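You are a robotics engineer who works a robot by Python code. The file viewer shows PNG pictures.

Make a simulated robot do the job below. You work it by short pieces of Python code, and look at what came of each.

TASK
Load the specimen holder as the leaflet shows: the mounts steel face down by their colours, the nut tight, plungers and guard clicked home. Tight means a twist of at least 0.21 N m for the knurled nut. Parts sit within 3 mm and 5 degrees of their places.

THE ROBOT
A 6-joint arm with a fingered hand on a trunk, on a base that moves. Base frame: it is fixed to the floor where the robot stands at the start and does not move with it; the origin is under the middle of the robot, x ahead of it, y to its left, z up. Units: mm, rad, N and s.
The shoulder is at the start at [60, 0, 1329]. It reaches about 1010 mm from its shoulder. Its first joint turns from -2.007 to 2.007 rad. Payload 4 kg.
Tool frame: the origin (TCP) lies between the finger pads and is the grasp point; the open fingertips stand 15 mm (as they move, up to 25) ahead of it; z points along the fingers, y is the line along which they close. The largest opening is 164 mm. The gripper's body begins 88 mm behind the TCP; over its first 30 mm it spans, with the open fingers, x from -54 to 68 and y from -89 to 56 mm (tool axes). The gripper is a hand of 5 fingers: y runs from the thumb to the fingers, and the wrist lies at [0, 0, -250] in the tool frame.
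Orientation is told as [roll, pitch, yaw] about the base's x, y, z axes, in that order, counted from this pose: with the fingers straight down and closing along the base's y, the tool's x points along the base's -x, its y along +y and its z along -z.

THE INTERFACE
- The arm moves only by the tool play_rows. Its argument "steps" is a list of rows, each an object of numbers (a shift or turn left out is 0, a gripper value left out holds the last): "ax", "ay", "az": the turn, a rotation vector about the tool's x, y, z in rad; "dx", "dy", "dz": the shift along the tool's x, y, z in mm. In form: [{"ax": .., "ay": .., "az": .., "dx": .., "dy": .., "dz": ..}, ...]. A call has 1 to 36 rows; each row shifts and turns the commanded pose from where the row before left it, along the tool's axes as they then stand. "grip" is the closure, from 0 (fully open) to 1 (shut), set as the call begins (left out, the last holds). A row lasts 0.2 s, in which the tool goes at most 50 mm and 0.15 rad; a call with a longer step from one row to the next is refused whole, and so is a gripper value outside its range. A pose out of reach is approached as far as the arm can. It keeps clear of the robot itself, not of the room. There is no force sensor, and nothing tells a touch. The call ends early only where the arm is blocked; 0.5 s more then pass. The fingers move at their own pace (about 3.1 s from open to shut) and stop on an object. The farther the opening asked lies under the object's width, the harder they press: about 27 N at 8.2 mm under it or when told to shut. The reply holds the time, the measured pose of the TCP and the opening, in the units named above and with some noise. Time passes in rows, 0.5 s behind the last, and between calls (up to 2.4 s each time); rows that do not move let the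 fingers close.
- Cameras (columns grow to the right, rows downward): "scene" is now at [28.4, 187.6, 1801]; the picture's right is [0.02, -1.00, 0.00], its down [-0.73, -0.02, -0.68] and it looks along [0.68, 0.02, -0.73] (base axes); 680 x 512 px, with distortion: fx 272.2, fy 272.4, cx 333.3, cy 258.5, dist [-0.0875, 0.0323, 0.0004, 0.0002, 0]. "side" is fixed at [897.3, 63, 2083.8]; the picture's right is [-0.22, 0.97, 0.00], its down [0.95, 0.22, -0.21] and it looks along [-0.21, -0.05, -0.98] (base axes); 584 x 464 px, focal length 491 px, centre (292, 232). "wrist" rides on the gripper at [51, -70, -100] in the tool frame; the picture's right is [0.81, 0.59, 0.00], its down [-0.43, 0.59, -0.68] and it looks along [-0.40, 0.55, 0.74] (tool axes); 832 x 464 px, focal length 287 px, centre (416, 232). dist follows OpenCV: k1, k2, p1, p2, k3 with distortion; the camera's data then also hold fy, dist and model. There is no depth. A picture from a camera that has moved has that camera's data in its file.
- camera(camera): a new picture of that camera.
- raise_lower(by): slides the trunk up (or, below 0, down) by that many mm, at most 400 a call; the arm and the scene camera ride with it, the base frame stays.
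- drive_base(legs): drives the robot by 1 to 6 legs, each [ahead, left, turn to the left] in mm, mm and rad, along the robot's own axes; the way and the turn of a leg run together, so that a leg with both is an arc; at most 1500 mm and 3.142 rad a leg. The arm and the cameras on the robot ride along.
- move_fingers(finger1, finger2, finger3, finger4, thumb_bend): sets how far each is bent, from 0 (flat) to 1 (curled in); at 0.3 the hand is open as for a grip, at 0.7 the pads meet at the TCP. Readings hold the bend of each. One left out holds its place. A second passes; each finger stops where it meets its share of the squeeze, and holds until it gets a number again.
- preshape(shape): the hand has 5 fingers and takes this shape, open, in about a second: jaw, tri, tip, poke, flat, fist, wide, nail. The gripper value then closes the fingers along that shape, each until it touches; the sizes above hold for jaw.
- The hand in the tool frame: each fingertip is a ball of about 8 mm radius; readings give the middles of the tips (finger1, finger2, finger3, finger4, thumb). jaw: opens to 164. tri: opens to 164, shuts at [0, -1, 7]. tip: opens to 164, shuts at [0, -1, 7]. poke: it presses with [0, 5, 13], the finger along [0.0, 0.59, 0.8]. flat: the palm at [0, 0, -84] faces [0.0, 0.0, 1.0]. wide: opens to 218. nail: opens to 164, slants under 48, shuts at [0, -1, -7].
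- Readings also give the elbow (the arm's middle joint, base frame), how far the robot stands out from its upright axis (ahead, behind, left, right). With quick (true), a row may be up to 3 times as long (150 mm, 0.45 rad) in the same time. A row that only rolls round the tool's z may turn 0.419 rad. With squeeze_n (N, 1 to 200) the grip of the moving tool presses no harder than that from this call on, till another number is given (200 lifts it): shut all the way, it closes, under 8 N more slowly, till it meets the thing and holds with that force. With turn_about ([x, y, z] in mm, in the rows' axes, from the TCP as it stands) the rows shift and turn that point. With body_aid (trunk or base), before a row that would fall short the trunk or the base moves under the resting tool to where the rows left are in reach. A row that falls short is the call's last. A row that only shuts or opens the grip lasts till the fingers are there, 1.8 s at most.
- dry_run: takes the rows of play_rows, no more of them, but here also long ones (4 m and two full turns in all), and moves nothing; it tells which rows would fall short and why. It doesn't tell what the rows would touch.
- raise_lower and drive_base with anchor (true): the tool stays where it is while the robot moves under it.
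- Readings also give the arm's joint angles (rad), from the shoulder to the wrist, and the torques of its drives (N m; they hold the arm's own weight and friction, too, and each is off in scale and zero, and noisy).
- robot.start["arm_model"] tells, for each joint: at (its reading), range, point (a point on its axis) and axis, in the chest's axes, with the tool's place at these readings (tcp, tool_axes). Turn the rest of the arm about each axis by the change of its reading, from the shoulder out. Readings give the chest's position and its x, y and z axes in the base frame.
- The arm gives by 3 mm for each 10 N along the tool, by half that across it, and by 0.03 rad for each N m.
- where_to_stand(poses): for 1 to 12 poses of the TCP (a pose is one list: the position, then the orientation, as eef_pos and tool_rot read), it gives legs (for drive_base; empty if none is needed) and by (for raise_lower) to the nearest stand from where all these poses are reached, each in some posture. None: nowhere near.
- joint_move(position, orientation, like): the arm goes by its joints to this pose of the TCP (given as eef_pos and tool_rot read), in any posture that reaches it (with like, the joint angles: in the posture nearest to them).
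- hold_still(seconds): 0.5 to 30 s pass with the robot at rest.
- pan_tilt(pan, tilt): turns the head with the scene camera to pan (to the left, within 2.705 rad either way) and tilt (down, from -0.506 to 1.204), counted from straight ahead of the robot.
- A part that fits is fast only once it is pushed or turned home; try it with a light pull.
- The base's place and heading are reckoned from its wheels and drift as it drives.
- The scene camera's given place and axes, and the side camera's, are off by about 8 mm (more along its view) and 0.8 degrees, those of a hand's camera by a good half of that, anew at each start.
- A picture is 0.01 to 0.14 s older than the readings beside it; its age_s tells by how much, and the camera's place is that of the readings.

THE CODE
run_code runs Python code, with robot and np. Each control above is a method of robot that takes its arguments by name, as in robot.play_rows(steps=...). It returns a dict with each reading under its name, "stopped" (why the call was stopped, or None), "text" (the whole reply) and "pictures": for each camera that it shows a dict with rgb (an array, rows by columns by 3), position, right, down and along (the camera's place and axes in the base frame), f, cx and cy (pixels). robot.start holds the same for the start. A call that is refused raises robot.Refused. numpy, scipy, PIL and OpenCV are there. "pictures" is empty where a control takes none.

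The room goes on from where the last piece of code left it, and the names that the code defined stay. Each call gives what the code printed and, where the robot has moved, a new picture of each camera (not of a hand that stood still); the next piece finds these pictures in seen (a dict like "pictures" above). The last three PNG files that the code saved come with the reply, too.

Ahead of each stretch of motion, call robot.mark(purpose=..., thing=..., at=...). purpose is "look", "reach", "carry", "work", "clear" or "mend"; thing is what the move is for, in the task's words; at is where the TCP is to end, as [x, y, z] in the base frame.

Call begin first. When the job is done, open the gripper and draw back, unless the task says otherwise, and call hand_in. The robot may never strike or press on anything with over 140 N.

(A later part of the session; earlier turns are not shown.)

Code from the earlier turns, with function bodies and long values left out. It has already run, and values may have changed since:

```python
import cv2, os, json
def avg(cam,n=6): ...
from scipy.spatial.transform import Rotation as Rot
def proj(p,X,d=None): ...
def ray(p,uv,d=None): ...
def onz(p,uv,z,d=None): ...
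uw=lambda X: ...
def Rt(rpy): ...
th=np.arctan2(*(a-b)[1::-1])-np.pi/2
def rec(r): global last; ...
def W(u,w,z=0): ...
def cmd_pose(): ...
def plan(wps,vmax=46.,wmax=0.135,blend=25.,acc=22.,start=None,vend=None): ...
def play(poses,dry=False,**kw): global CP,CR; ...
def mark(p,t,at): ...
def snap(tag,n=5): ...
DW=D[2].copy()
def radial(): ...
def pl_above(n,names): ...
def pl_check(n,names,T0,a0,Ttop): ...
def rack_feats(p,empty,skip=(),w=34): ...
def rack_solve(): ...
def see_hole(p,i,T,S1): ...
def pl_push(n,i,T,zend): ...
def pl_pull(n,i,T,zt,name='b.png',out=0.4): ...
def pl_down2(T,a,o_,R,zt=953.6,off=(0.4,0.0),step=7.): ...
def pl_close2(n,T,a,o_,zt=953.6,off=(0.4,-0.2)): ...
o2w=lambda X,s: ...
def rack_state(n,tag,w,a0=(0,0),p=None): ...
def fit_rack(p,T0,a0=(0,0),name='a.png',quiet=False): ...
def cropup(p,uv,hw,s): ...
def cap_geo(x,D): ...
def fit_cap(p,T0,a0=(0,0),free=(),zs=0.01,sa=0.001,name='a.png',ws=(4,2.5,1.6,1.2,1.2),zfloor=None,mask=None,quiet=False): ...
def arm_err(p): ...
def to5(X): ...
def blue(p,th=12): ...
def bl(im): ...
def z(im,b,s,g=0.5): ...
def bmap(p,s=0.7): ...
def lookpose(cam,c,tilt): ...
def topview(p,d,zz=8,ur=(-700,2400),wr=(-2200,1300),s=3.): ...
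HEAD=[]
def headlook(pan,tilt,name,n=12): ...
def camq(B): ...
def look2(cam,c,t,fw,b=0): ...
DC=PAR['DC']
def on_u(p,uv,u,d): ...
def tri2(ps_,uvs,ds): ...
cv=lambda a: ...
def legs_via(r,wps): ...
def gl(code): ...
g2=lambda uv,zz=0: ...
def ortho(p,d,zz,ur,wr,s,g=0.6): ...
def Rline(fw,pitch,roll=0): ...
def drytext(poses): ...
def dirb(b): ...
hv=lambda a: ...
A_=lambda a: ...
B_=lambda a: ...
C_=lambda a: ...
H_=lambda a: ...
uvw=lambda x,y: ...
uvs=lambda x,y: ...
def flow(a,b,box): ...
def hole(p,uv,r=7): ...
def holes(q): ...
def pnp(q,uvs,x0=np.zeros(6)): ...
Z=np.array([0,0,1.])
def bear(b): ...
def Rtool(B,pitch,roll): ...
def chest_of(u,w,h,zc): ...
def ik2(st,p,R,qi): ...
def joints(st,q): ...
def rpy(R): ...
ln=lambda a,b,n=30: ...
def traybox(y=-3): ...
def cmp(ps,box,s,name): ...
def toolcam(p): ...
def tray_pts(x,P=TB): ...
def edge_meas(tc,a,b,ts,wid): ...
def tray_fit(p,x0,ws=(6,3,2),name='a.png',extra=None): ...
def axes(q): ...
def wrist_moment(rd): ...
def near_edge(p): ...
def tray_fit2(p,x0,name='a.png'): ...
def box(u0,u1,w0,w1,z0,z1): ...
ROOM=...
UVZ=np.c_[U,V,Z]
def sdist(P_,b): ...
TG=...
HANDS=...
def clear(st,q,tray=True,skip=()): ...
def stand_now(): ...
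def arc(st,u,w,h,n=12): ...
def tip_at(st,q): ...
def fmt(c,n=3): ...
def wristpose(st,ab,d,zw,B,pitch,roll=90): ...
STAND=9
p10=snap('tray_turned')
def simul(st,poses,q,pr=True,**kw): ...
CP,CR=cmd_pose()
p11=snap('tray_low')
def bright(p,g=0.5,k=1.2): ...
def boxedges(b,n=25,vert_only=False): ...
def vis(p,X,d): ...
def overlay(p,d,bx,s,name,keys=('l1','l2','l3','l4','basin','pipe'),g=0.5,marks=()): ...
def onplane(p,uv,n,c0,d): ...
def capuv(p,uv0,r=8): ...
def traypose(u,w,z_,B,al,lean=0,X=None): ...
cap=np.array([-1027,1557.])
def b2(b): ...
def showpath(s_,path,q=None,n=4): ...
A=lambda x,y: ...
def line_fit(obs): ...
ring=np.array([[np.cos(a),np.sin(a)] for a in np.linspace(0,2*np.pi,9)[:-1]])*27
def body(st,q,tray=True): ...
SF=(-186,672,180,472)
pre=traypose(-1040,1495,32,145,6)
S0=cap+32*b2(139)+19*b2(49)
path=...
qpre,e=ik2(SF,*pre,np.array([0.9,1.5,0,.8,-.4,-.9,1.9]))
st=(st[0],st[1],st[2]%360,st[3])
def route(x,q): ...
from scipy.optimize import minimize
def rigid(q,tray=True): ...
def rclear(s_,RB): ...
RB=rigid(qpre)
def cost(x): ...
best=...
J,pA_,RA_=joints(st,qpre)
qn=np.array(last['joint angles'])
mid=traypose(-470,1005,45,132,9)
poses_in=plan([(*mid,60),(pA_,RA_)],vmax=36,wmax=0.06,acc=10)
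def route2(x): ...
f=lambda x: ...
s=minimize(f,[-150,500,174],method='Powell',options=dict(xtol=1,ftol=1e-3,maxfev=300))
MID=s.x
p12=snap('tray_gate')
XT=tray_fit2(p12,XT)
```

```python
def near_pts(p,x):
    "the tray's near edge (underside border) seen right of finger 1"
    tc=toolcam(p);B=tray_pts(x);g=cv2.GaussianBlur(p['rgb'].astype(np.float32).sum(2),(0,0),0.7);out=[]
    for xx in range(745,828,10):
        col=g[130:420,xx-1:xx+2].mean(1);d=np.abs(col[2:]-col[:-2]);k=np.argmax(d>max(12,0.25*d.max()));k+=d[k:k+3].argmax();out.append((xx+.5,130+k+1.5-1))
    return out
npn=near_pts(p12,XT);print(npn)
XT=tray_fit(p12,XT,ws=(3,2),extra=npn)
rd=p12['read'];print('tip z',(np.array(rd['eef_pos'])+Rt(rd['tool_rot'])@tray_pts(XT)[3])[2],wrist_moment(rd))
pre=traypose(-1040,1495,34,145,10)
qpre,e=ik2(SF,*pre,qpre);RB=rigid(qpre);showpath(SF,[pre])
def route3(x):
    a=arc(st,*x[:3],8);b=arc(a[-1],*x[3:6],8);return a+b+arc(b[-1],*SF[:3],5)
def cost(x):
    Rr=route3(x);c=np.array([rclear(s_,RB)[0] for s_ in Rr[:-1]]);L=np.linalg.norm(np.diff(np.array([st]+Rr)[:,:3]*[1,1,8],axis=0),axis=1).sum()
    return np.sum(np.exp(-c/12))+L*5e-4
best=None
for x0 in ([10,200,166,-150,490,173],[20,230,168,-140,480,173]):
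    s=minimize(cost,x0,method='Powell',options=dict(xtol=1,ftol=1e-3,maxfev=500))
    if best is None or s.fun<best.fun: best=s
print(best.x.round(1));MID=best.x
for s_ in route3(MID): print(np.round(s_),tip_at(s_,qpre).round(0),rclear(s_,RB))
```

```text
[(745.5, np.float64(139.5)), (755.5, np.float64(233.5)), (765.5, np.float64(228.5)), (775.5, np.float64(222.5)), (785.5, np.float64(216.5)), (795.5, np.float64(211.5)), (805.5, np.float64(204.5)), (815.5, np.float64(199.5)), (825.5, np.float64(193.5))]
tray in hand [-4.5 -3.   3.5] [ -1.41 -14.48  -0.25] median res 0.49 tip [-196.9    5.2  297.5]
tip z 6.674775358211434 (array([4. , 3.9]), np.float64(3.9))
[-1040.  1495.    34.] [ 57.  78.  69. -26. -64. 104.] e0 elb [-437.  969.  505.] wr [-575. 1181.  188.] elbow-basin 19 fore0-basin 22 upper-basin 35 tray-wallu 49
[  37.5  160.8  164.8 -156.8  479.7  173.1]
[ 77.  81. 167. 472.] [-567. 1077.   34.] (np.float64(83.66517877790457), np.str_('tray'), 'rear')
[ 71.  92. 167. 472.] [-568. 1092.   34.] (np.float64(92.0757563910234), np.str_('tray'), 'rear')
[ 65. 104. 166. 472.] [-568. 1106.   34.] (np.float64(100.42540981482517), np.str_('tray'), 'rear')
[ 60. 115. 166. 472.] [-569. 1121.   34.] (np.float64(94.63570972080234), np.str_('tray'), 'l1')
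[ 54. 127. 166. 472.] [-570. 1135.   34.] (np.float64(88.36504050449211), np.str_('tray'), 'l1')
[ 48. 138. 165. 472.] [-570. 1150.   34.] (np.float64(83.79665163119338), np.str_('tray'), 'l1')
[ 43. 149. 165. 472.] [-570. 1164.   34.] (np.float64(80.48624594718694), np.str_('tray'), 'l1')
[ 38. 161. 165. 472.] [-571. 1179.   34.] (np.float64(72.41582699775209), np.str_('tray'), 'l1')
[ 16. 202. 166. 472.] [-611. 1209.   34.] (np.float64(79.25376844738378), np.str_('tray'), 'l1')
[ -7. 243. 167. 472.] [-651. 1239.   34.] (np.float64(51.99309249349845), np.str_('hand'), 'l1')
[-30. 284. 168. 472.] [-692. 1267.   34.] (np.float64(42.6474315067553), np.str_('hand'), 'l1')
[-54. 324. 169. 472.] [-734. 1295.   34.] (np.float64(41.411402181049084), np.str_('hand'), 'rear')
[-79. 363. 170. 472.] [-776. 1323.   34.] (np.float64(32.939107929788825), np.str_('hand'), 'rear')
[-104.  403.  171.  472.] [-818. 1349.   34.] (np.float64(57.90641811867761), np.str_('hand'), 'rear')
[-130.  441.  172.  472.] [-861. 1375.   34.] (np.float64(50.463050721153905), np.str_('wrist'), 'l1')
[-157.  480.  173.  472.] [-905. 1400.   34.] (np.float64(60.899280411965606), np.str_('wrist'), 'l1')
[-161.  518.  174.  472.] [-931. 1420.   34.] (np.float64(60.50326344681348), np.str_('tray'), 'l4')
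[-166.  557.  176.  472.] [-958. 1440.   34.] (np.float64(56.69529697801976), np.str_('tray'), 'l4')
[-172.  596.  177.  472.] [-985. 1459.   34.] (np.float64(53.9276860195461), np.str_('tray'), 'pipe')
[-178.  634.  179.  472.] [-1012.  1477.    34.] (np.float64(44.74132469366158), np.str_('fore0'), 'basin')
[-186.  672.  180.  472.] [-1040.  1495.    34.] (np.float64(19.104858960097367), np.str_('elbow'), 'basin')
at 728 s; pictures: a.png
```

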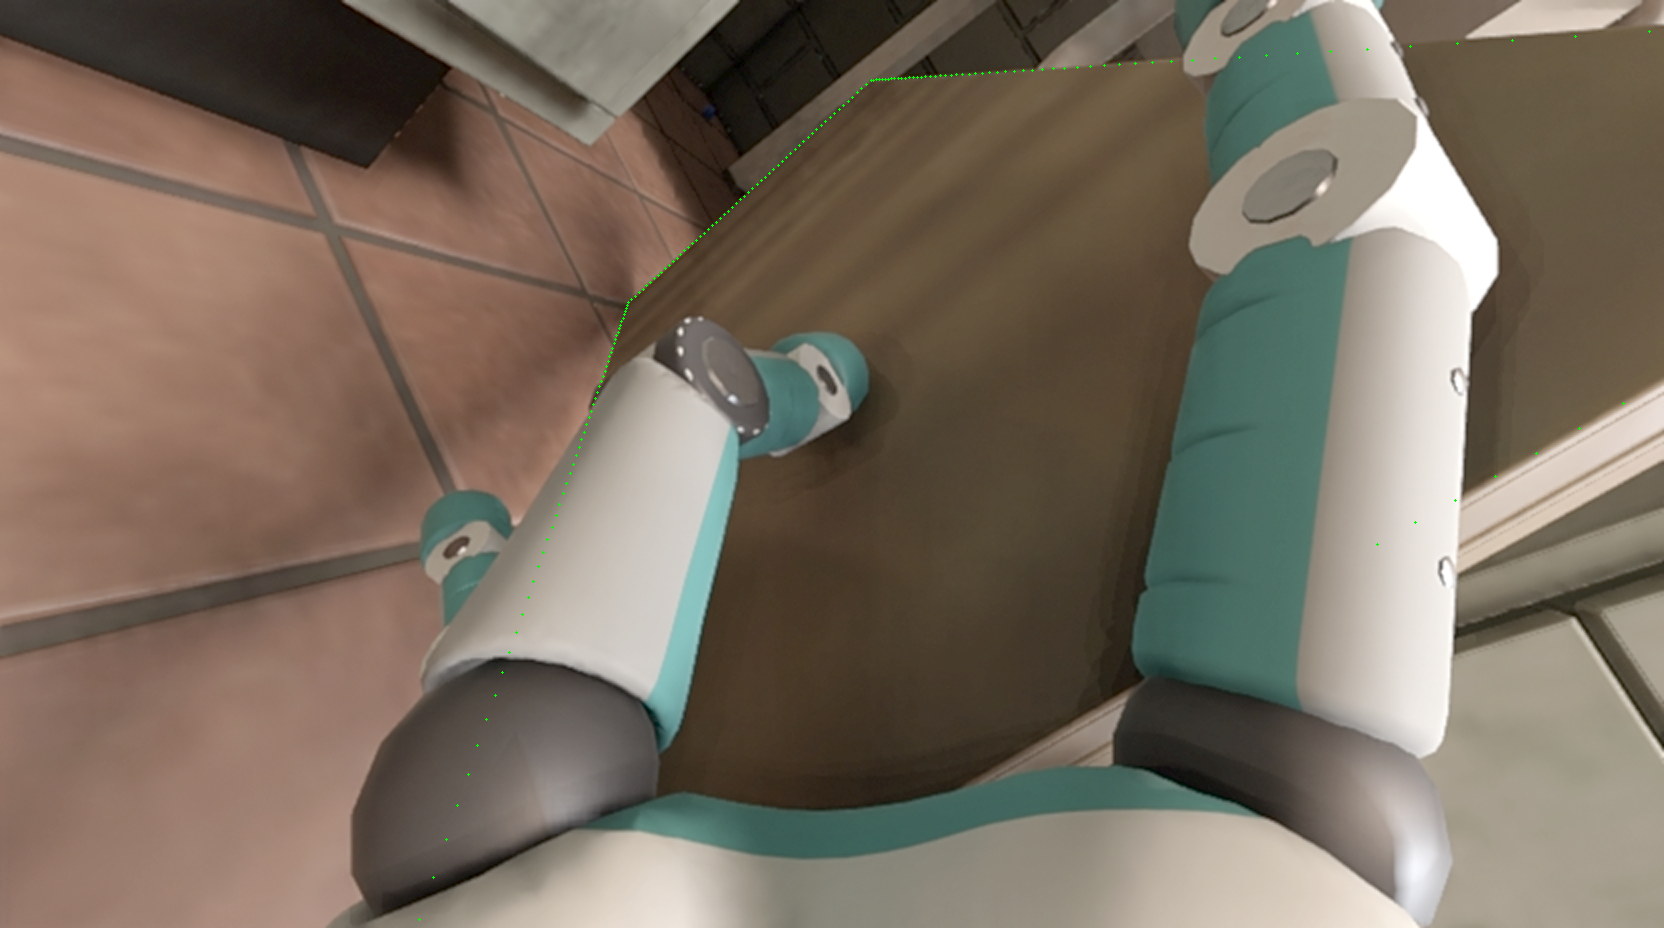

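```python
def smooth(wps,n,start=None):
    "cosine-eased straight blend through few poses (equal time shares by length)"
    p0,R0=(CP,CR) if start is None else start
    P_=[p0]+[w[0] for w in wps];Rs=[R0]+[w[1] for w in wps]
    L=np.r_[0,np.cumsum([np.linalg.norm(P_[i+1]-P_[i])+300*np.linalg.norm(Rot.from_matrix(Rs[i].T@Rs[i+1]).as_rotvec()) for i in range(len(wps))])]
    from scipy.interpolate import PchipInterpolator
    Y=np.array([np.r_[p,Rot.from_matrix(R0.T@R).as_rotvec()] for p,R in zip(P_,Rs)]);f=PchipInterpolator(L/L[-1],Y)
    out=[]
    for s in (1-np.cos(np.linspace(0,np.pi,n+1)[1:]))/2:
        y=f(s);out.append((y[:3],R0@Rot.from_rotvec(y[3:]).as_matrix()))
    return out
def traycheck(tag,name='a.png'):
    global XT
    p=snap(tag);XT=tray_fit2(p,XT,name='tmp.jpg')
    npn=np.array(near_pts(p,XT));k=np.polyfit(npn[2:,0],npn[2:,1],1);ok=np.abs(np.polyval(k,npn[:,0])-npn[:,1])<2
    if ok.sum()>=6: XT=tray_fit(p,XT,ws=(2,),extra=list(npn[ok]),name=name)
    rd=p['read'];print('tip',uw(np.array(rd['eef_pos'])+Rt(rd['tool_rot'])@tray_pts(XT)[3]).round(1),'moment',wrist_moment(rd)[1],'w',rd['grip_width']);p['XT']=XT.copy();return p
J,pA_,RA_=joints(st,qpre)
r=play(smooth([(pA_,RA_)],7))
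p13=traycheck('tray_gate2')
```

```text
t 729.9 cmd [-692.96  583.48  206.94] err [ 0.86 -1.08 -0.34] rot err mrad [-0.99 -4.58 -5.03] w 5.6
tray_gate2 242 cam in cmd [  49.85  -71.06 -101.3 ] rot [-6.2  -6.74 -1.56]
inliers 39
tray in hand [-4.2 -2.8  6. ] [ -1.77 -14.61  -0.44] median res 0.61 tip [-197.2    7.9  299.4]
tray in hand [-2.8 -2.5  4.1] [ -1.67 -14.76  -0.4 ] median res 0.45 tip [-196.5    7.5  297.1]
tip [-562.1 1063.4   32.4] moment 3.97 w 5.6
at 730 s; pictures: scene, wrist, side, a.png
```

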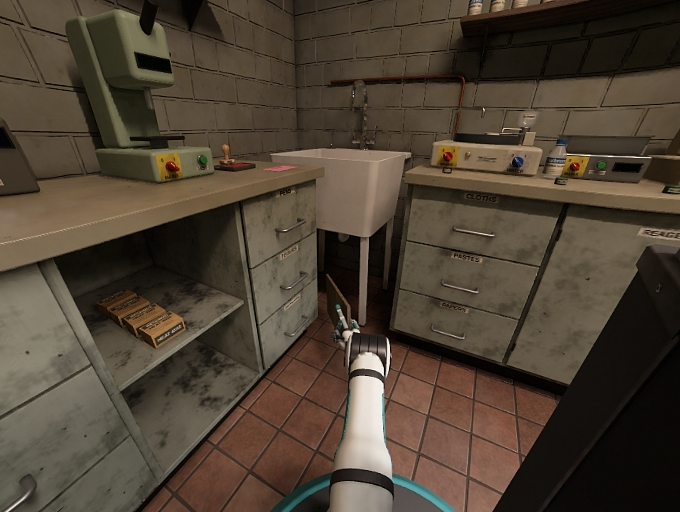

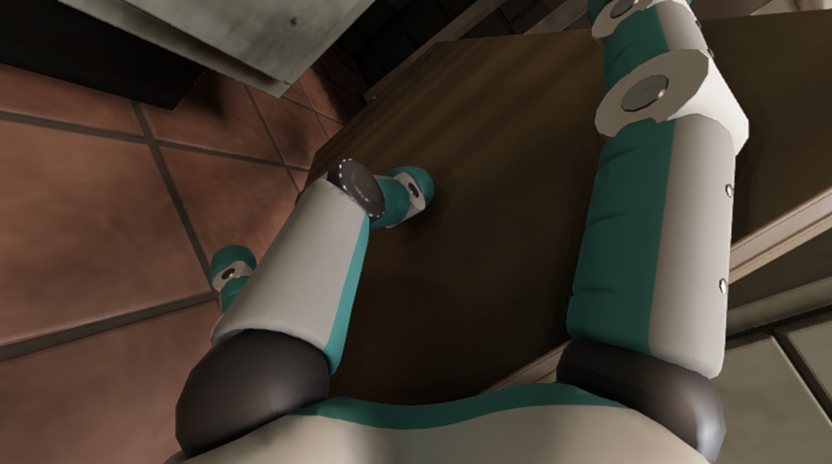

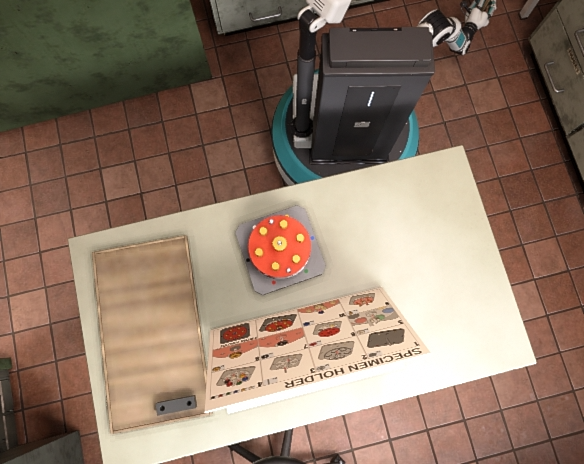

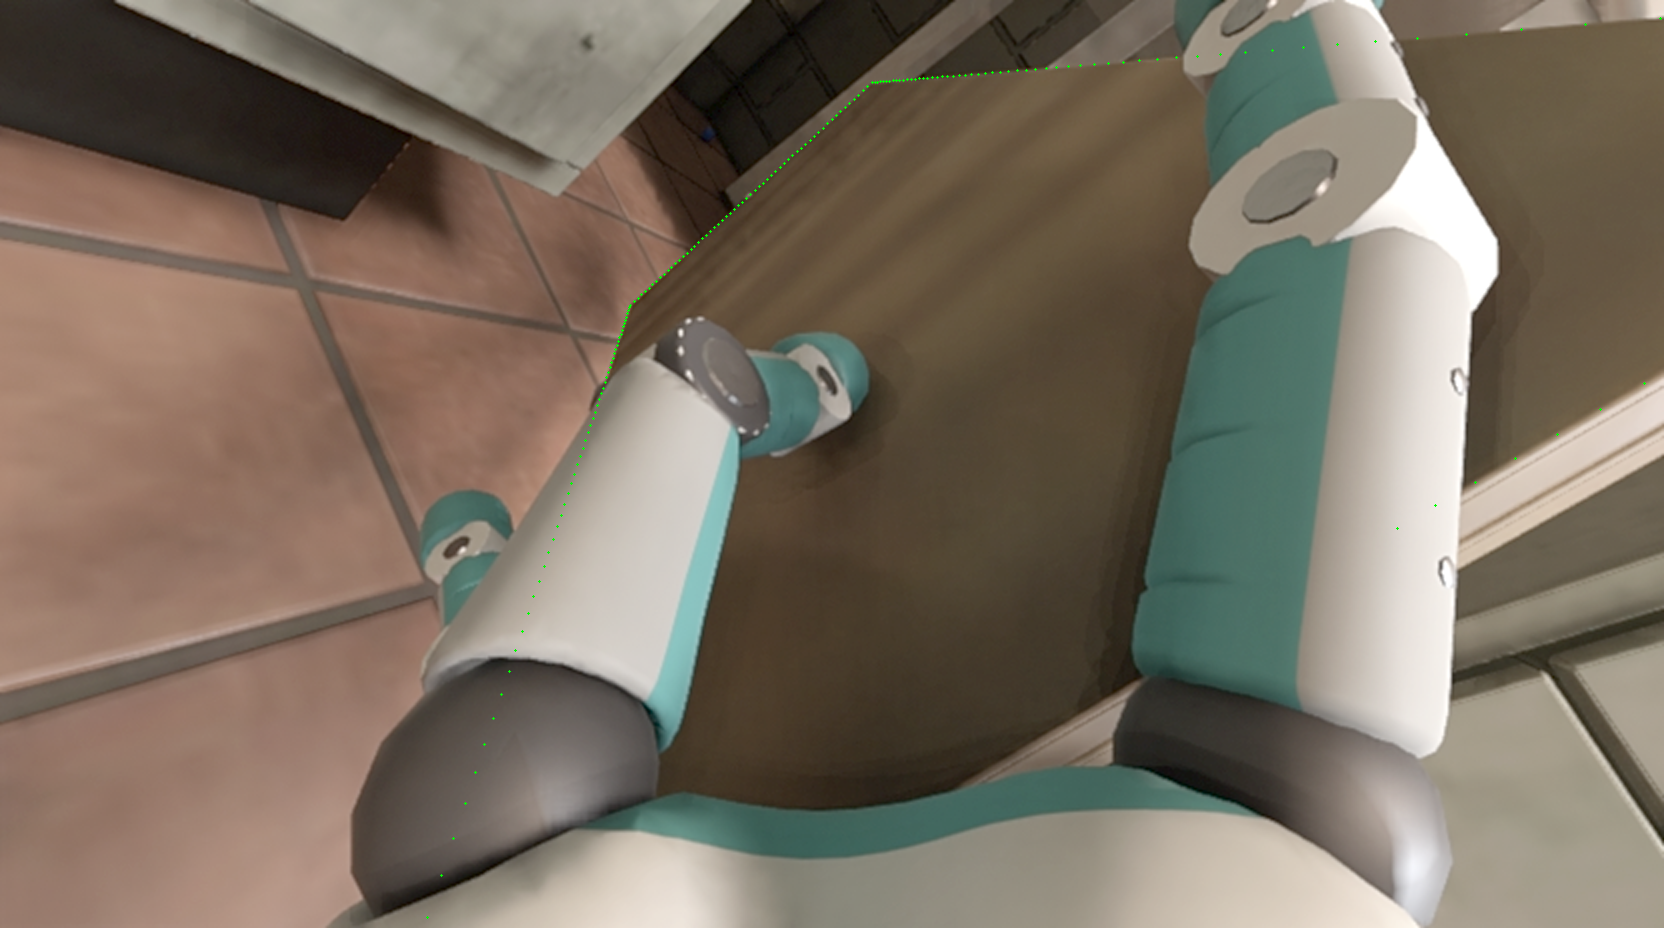

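```python
def tri3(obs):
    A_=np.zeros((3,3));b=np.zeros(3)
    for p,uv,d in obs:
        c,v=ray(p,uv,d);v=v/np.linalg.norm(v);M=np.eye(3)-np.outer(v,v);A_+=M;b+=M@c
    X=np.linalg.solve(A_,b);return uw(X).round(0),[np.round(proj(p,X,d)[0]-uv,1) for p,uv,d in obs]
print(tri3([(p11,(200+385/4,32/4),DW),(p12,(200+381/4,291/4),DW),(p13,(557/2,196/2),DW),(p10,(276/2,456/2),DW)]))
hq=avg('scene',5);HEAD.append(hq)
overlay(hq,DC,(300,240,420,370),8,'a.png',g=0.6,keys=('l1',))
print('l1 foot',uw(onz(p10,(383/2,572/2),0,DW)).round(0))
```

```text
(array([-549.,  933.,  100.]), [array([0.1, 0.6]), array([-0.6, -0.2]), array([-0.2, -1.7]), array([0.2, 0.3])])
l1 foot [-364. 1081.    0.]
at 730 s; pictures: a.png
```

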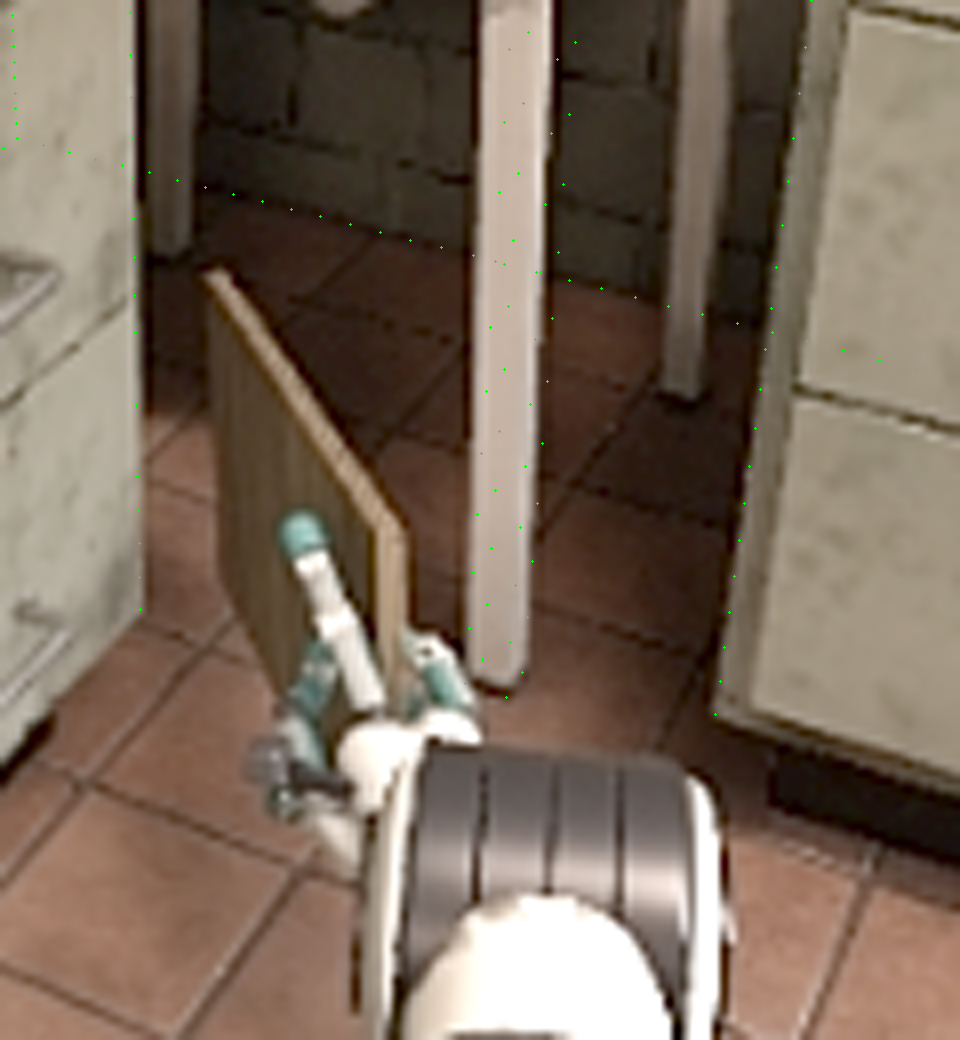

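```python
def H(h): 
    h0=last['robot x, y, heading'][2];x=th+np.radians(h);return h0+(x-h0+np.pi)%(2*np.pi)-np.pi
def drive_to(*wps):
    global CP,CR,st,STAND
    legs=legs_via(last,[(u,w,H(h)) for u,w,h in wps]);r=rec(robot.drive_base(legs=legs));STAND+=1
    CP,CR=cmd_pose();st=stand_now();st=(st[0],st[1],st[2]%360,st[3]);print('stand',np.round(st,1),'t',r['time_s']);return r
qn=np.array(last['joint angles']);RB=rigid(qn)
for s_ in arc(st,-5,243,167.3,6): print(np.round(s_),rclear(s_,RB))
r=drive_to((-5,243,167.3))
p14=traycheck('gate3');hq=avg('scene',5);HEAD.append(hq)
overlay(hq,DC,(270,240,420,400),6,'c.png',g=0.6,keys=('l1',))
overlay(p14,DW,(150,0,570,200),4,'b.png',marks=[W(-1027,1557,8)],keys=('l1','l2','l4'))
```

```text
[ 68.  99. 167. 472.] (np.float64(86.74009166859538), np.str_('tray'), 'rear')
[ 53. 128. 167. 472.] (np.float64(94.40082135202616), np.str_('tray'), 'rear')
[ 39. 157. 167. 472.] (np.float64(99.76028761154154), np.str_('hand'), 'rearh')
[ 24. 185. 167. 472.] (np.float64(94.97666562186983), np.str_('hand'), 'rear')
[ 10. 214. 167. 472.] (np.float64(83.19253143286824), np.str_('hand'), 'l1')
[ -5. 243. 167. 472.] (np.float64(55.79945025230789), np.str_('hand'), 'l1')
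stand [ -2.1 240.5 167.1 472.2] t 732.0
gate3 243 cam in cmd [ 51.61 -70.99 -99.94] rot [ 0.01 -5.06  1.14]
inliers 38
tray in hand [-4.4 -3.2  9.1] [ -1.93 -14.78  -0.26] median res 0.15 tip [-198.2    7.9  301.9]
tray in hand [-2.4 -2.5  4.3] [ -1.68 -14.9   -0.22] median res 0.47 tip [-196.8    7.1  296.8]
tip [-652.  1231.8   32. ] moment 3.97 w 5.7
at 732 s; pictures: scene, wrist, side, a.png, c.png, b.png
```

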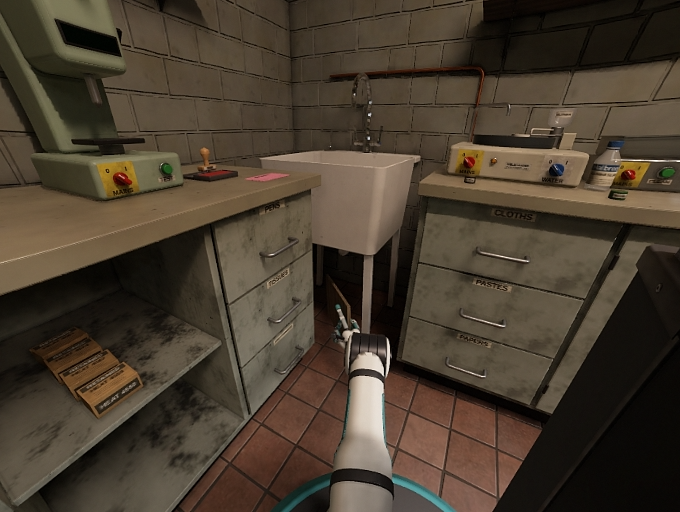

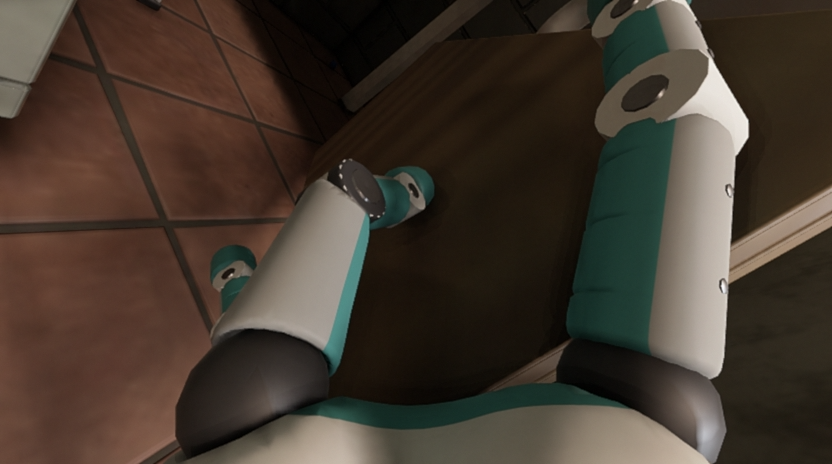

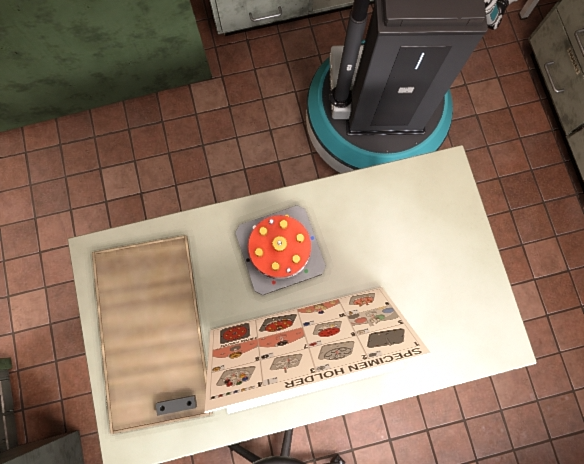

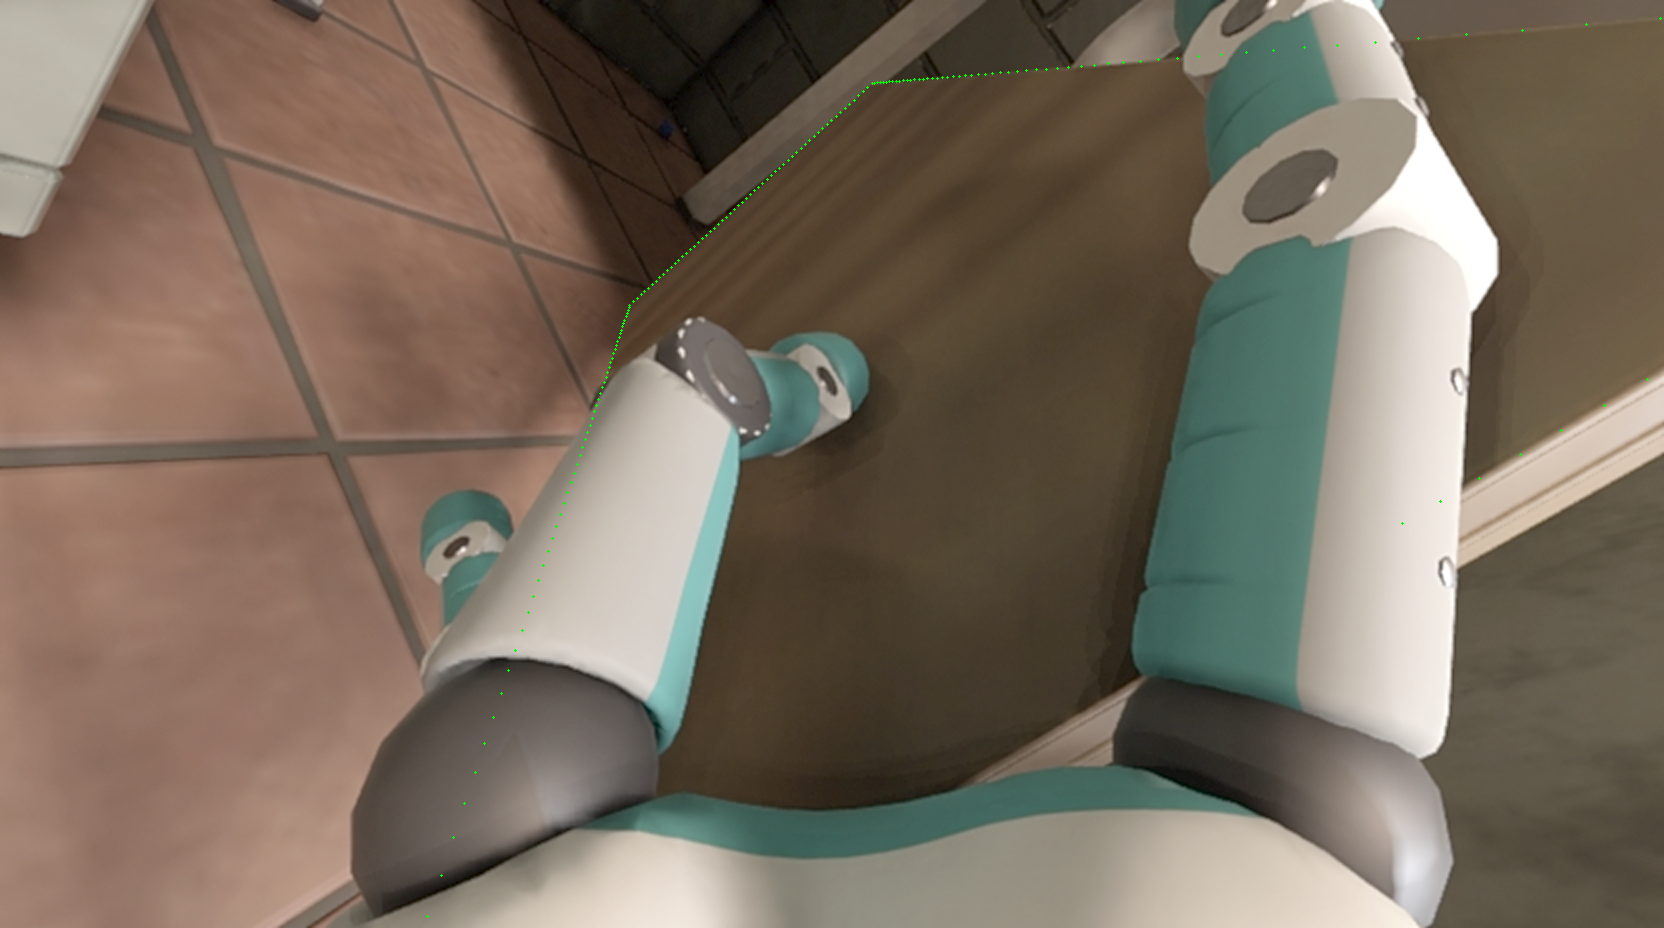

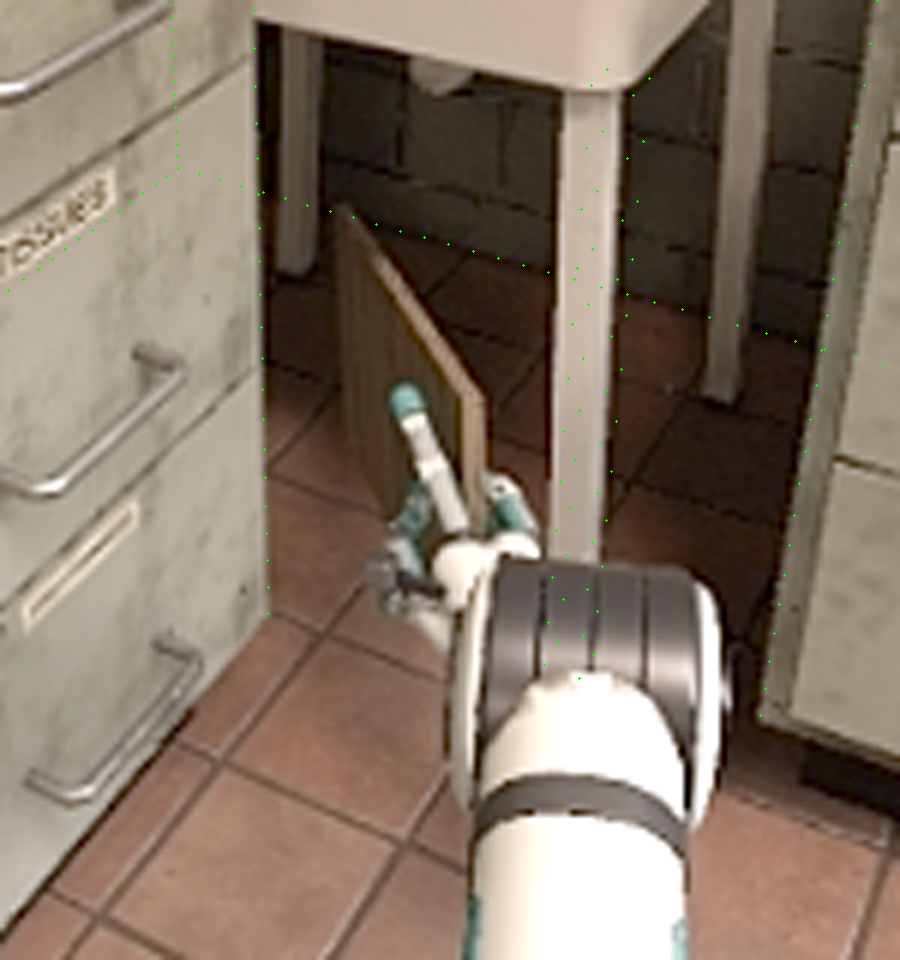

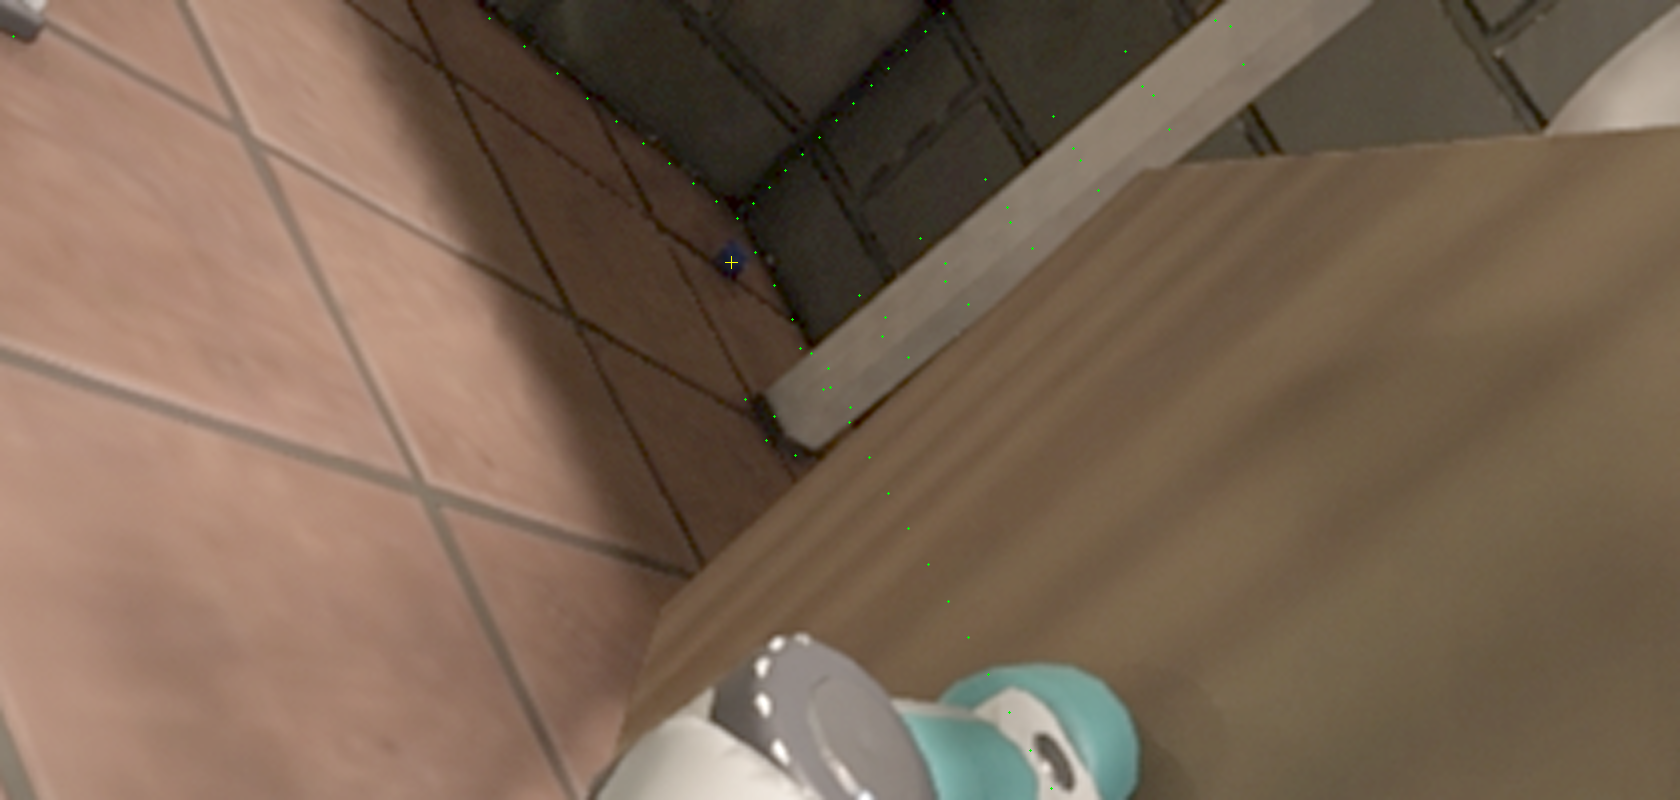

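```python
qn=np.array(last['joint angles']);RB=rigid(qn)
def costm(x):
    a=arc(st,*x,14);c=np.array([rclear(s_,RB)[0] for s_ in a+arc(a[-1],*SF[:3],5)[:-1]]);return np.sum(np.exp(-c/10))
s=minimize(costm,[-157,480,173.1],method='Powell',options=dict(xtol=1,ftol=1e-3,maxfev=200));print(s.x)
for s_ in arc(st,*s.x,14): print(np.round(s_),rclear(s_,RB))
```

```text
[-164.08  514.31  174.52]
[-13. 261. 168. 472.] (np.float64(44.503976329556814), np.str_('hand'), 'l1')
[-23. 281. 168. 472.] (np.float64(41.563477430238386), np.str_('hand'), 'l1')
[-34. 301. 169. 472.] (np.float64(46.37635404065496), np.str_('hand'), 'l1')
[-45. 321. 169. 472.] (np.float64(40.724691105360435), np.str_('hand'), 'l1')
[-56. 341. 170. 472.] (np.float64(36.67911391178638), np.str_('hand'), 'rear')
[-67. 360. 170. 472.] (np.float64(33.40822730965745), np.str_('hand'), 'rear')
[-79. 380. 171. 472.] (np.float64(39.14861495058355), np.str_('hand'), 'rear')
[-90. 400. 171. 472.] (np.float64(51.82699649139144), np.str_('hand'), 'rear')
[-102.  419.  172.  472.] (np.float64(53.7977459070305), np.str_('hand'), 'l1')
[-114.  438.  172.  472.] (np.float64(47.44268994780455), np.str_('wrist'), 'l1')
[-126.  457.  173.  472.] (np.float64(45.76029793053051), np.str_('wrist'), 'l1')
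[-139.  477.  173.  472.] (np.float64(49.95659216501521), np.str_('wrist'), 'l1')
[-151.  495.  174.  472.] (np.float64(59.368708481771264), np.str_('wrist'), 'l1')
[-164.  514.  175.  472.] (np.float64(57.7745729796705), np.str_('fore'), 'rear')
at 732 s; pictures: none, as the robot has not moved
```

```python
r=drive_to((-163,513,174.4))
p15=traycheck('under1');hq=avg('scene',5);HEAD.append(hq)
overlay(hq,DC,(200,200,520,512),3.2,'c.png',g=0.6,keys=('l1','rearh','basin'))
uv,bm=capuv(p15,proj(p15,W(-1027,1557,8),DW)[0],12);print(uv,bm,uw(onz(p15,uv,8,DW)).round(0))
overlay(p15,DW,(200,0,480,200),5,'b.png',marks=[W(-1027,1557,8)],keys=('l1','l2','l4'))
```

```text
stand [-159.6  512.2  174.1  469.8] t 734.7
under1 244 cam in cmd [ 51.61 -69.42 -99.57] rot [-0.34 -4.15 -0.49]
inliers 35
tray in hand [-1.8 -2.9 -0.5] [ -1.57 -15.26  -0.17] median res 0.54 tip [-198.1    6.   290.8]
tray in hand [-3.3 -3.1  3.8] [ -1.75 -15.05  -0.28] median res 0.54 tip [-198.5    7.1  295.7]
tip [-922.8 1415.3   29.5] moment 3.96 w 5.6
[328.99 136.6 ] 6.0 [-1014.  1516.     8.]
at 735 s; pictures: scene, wrist, side, a.png, c.png, b.png
```

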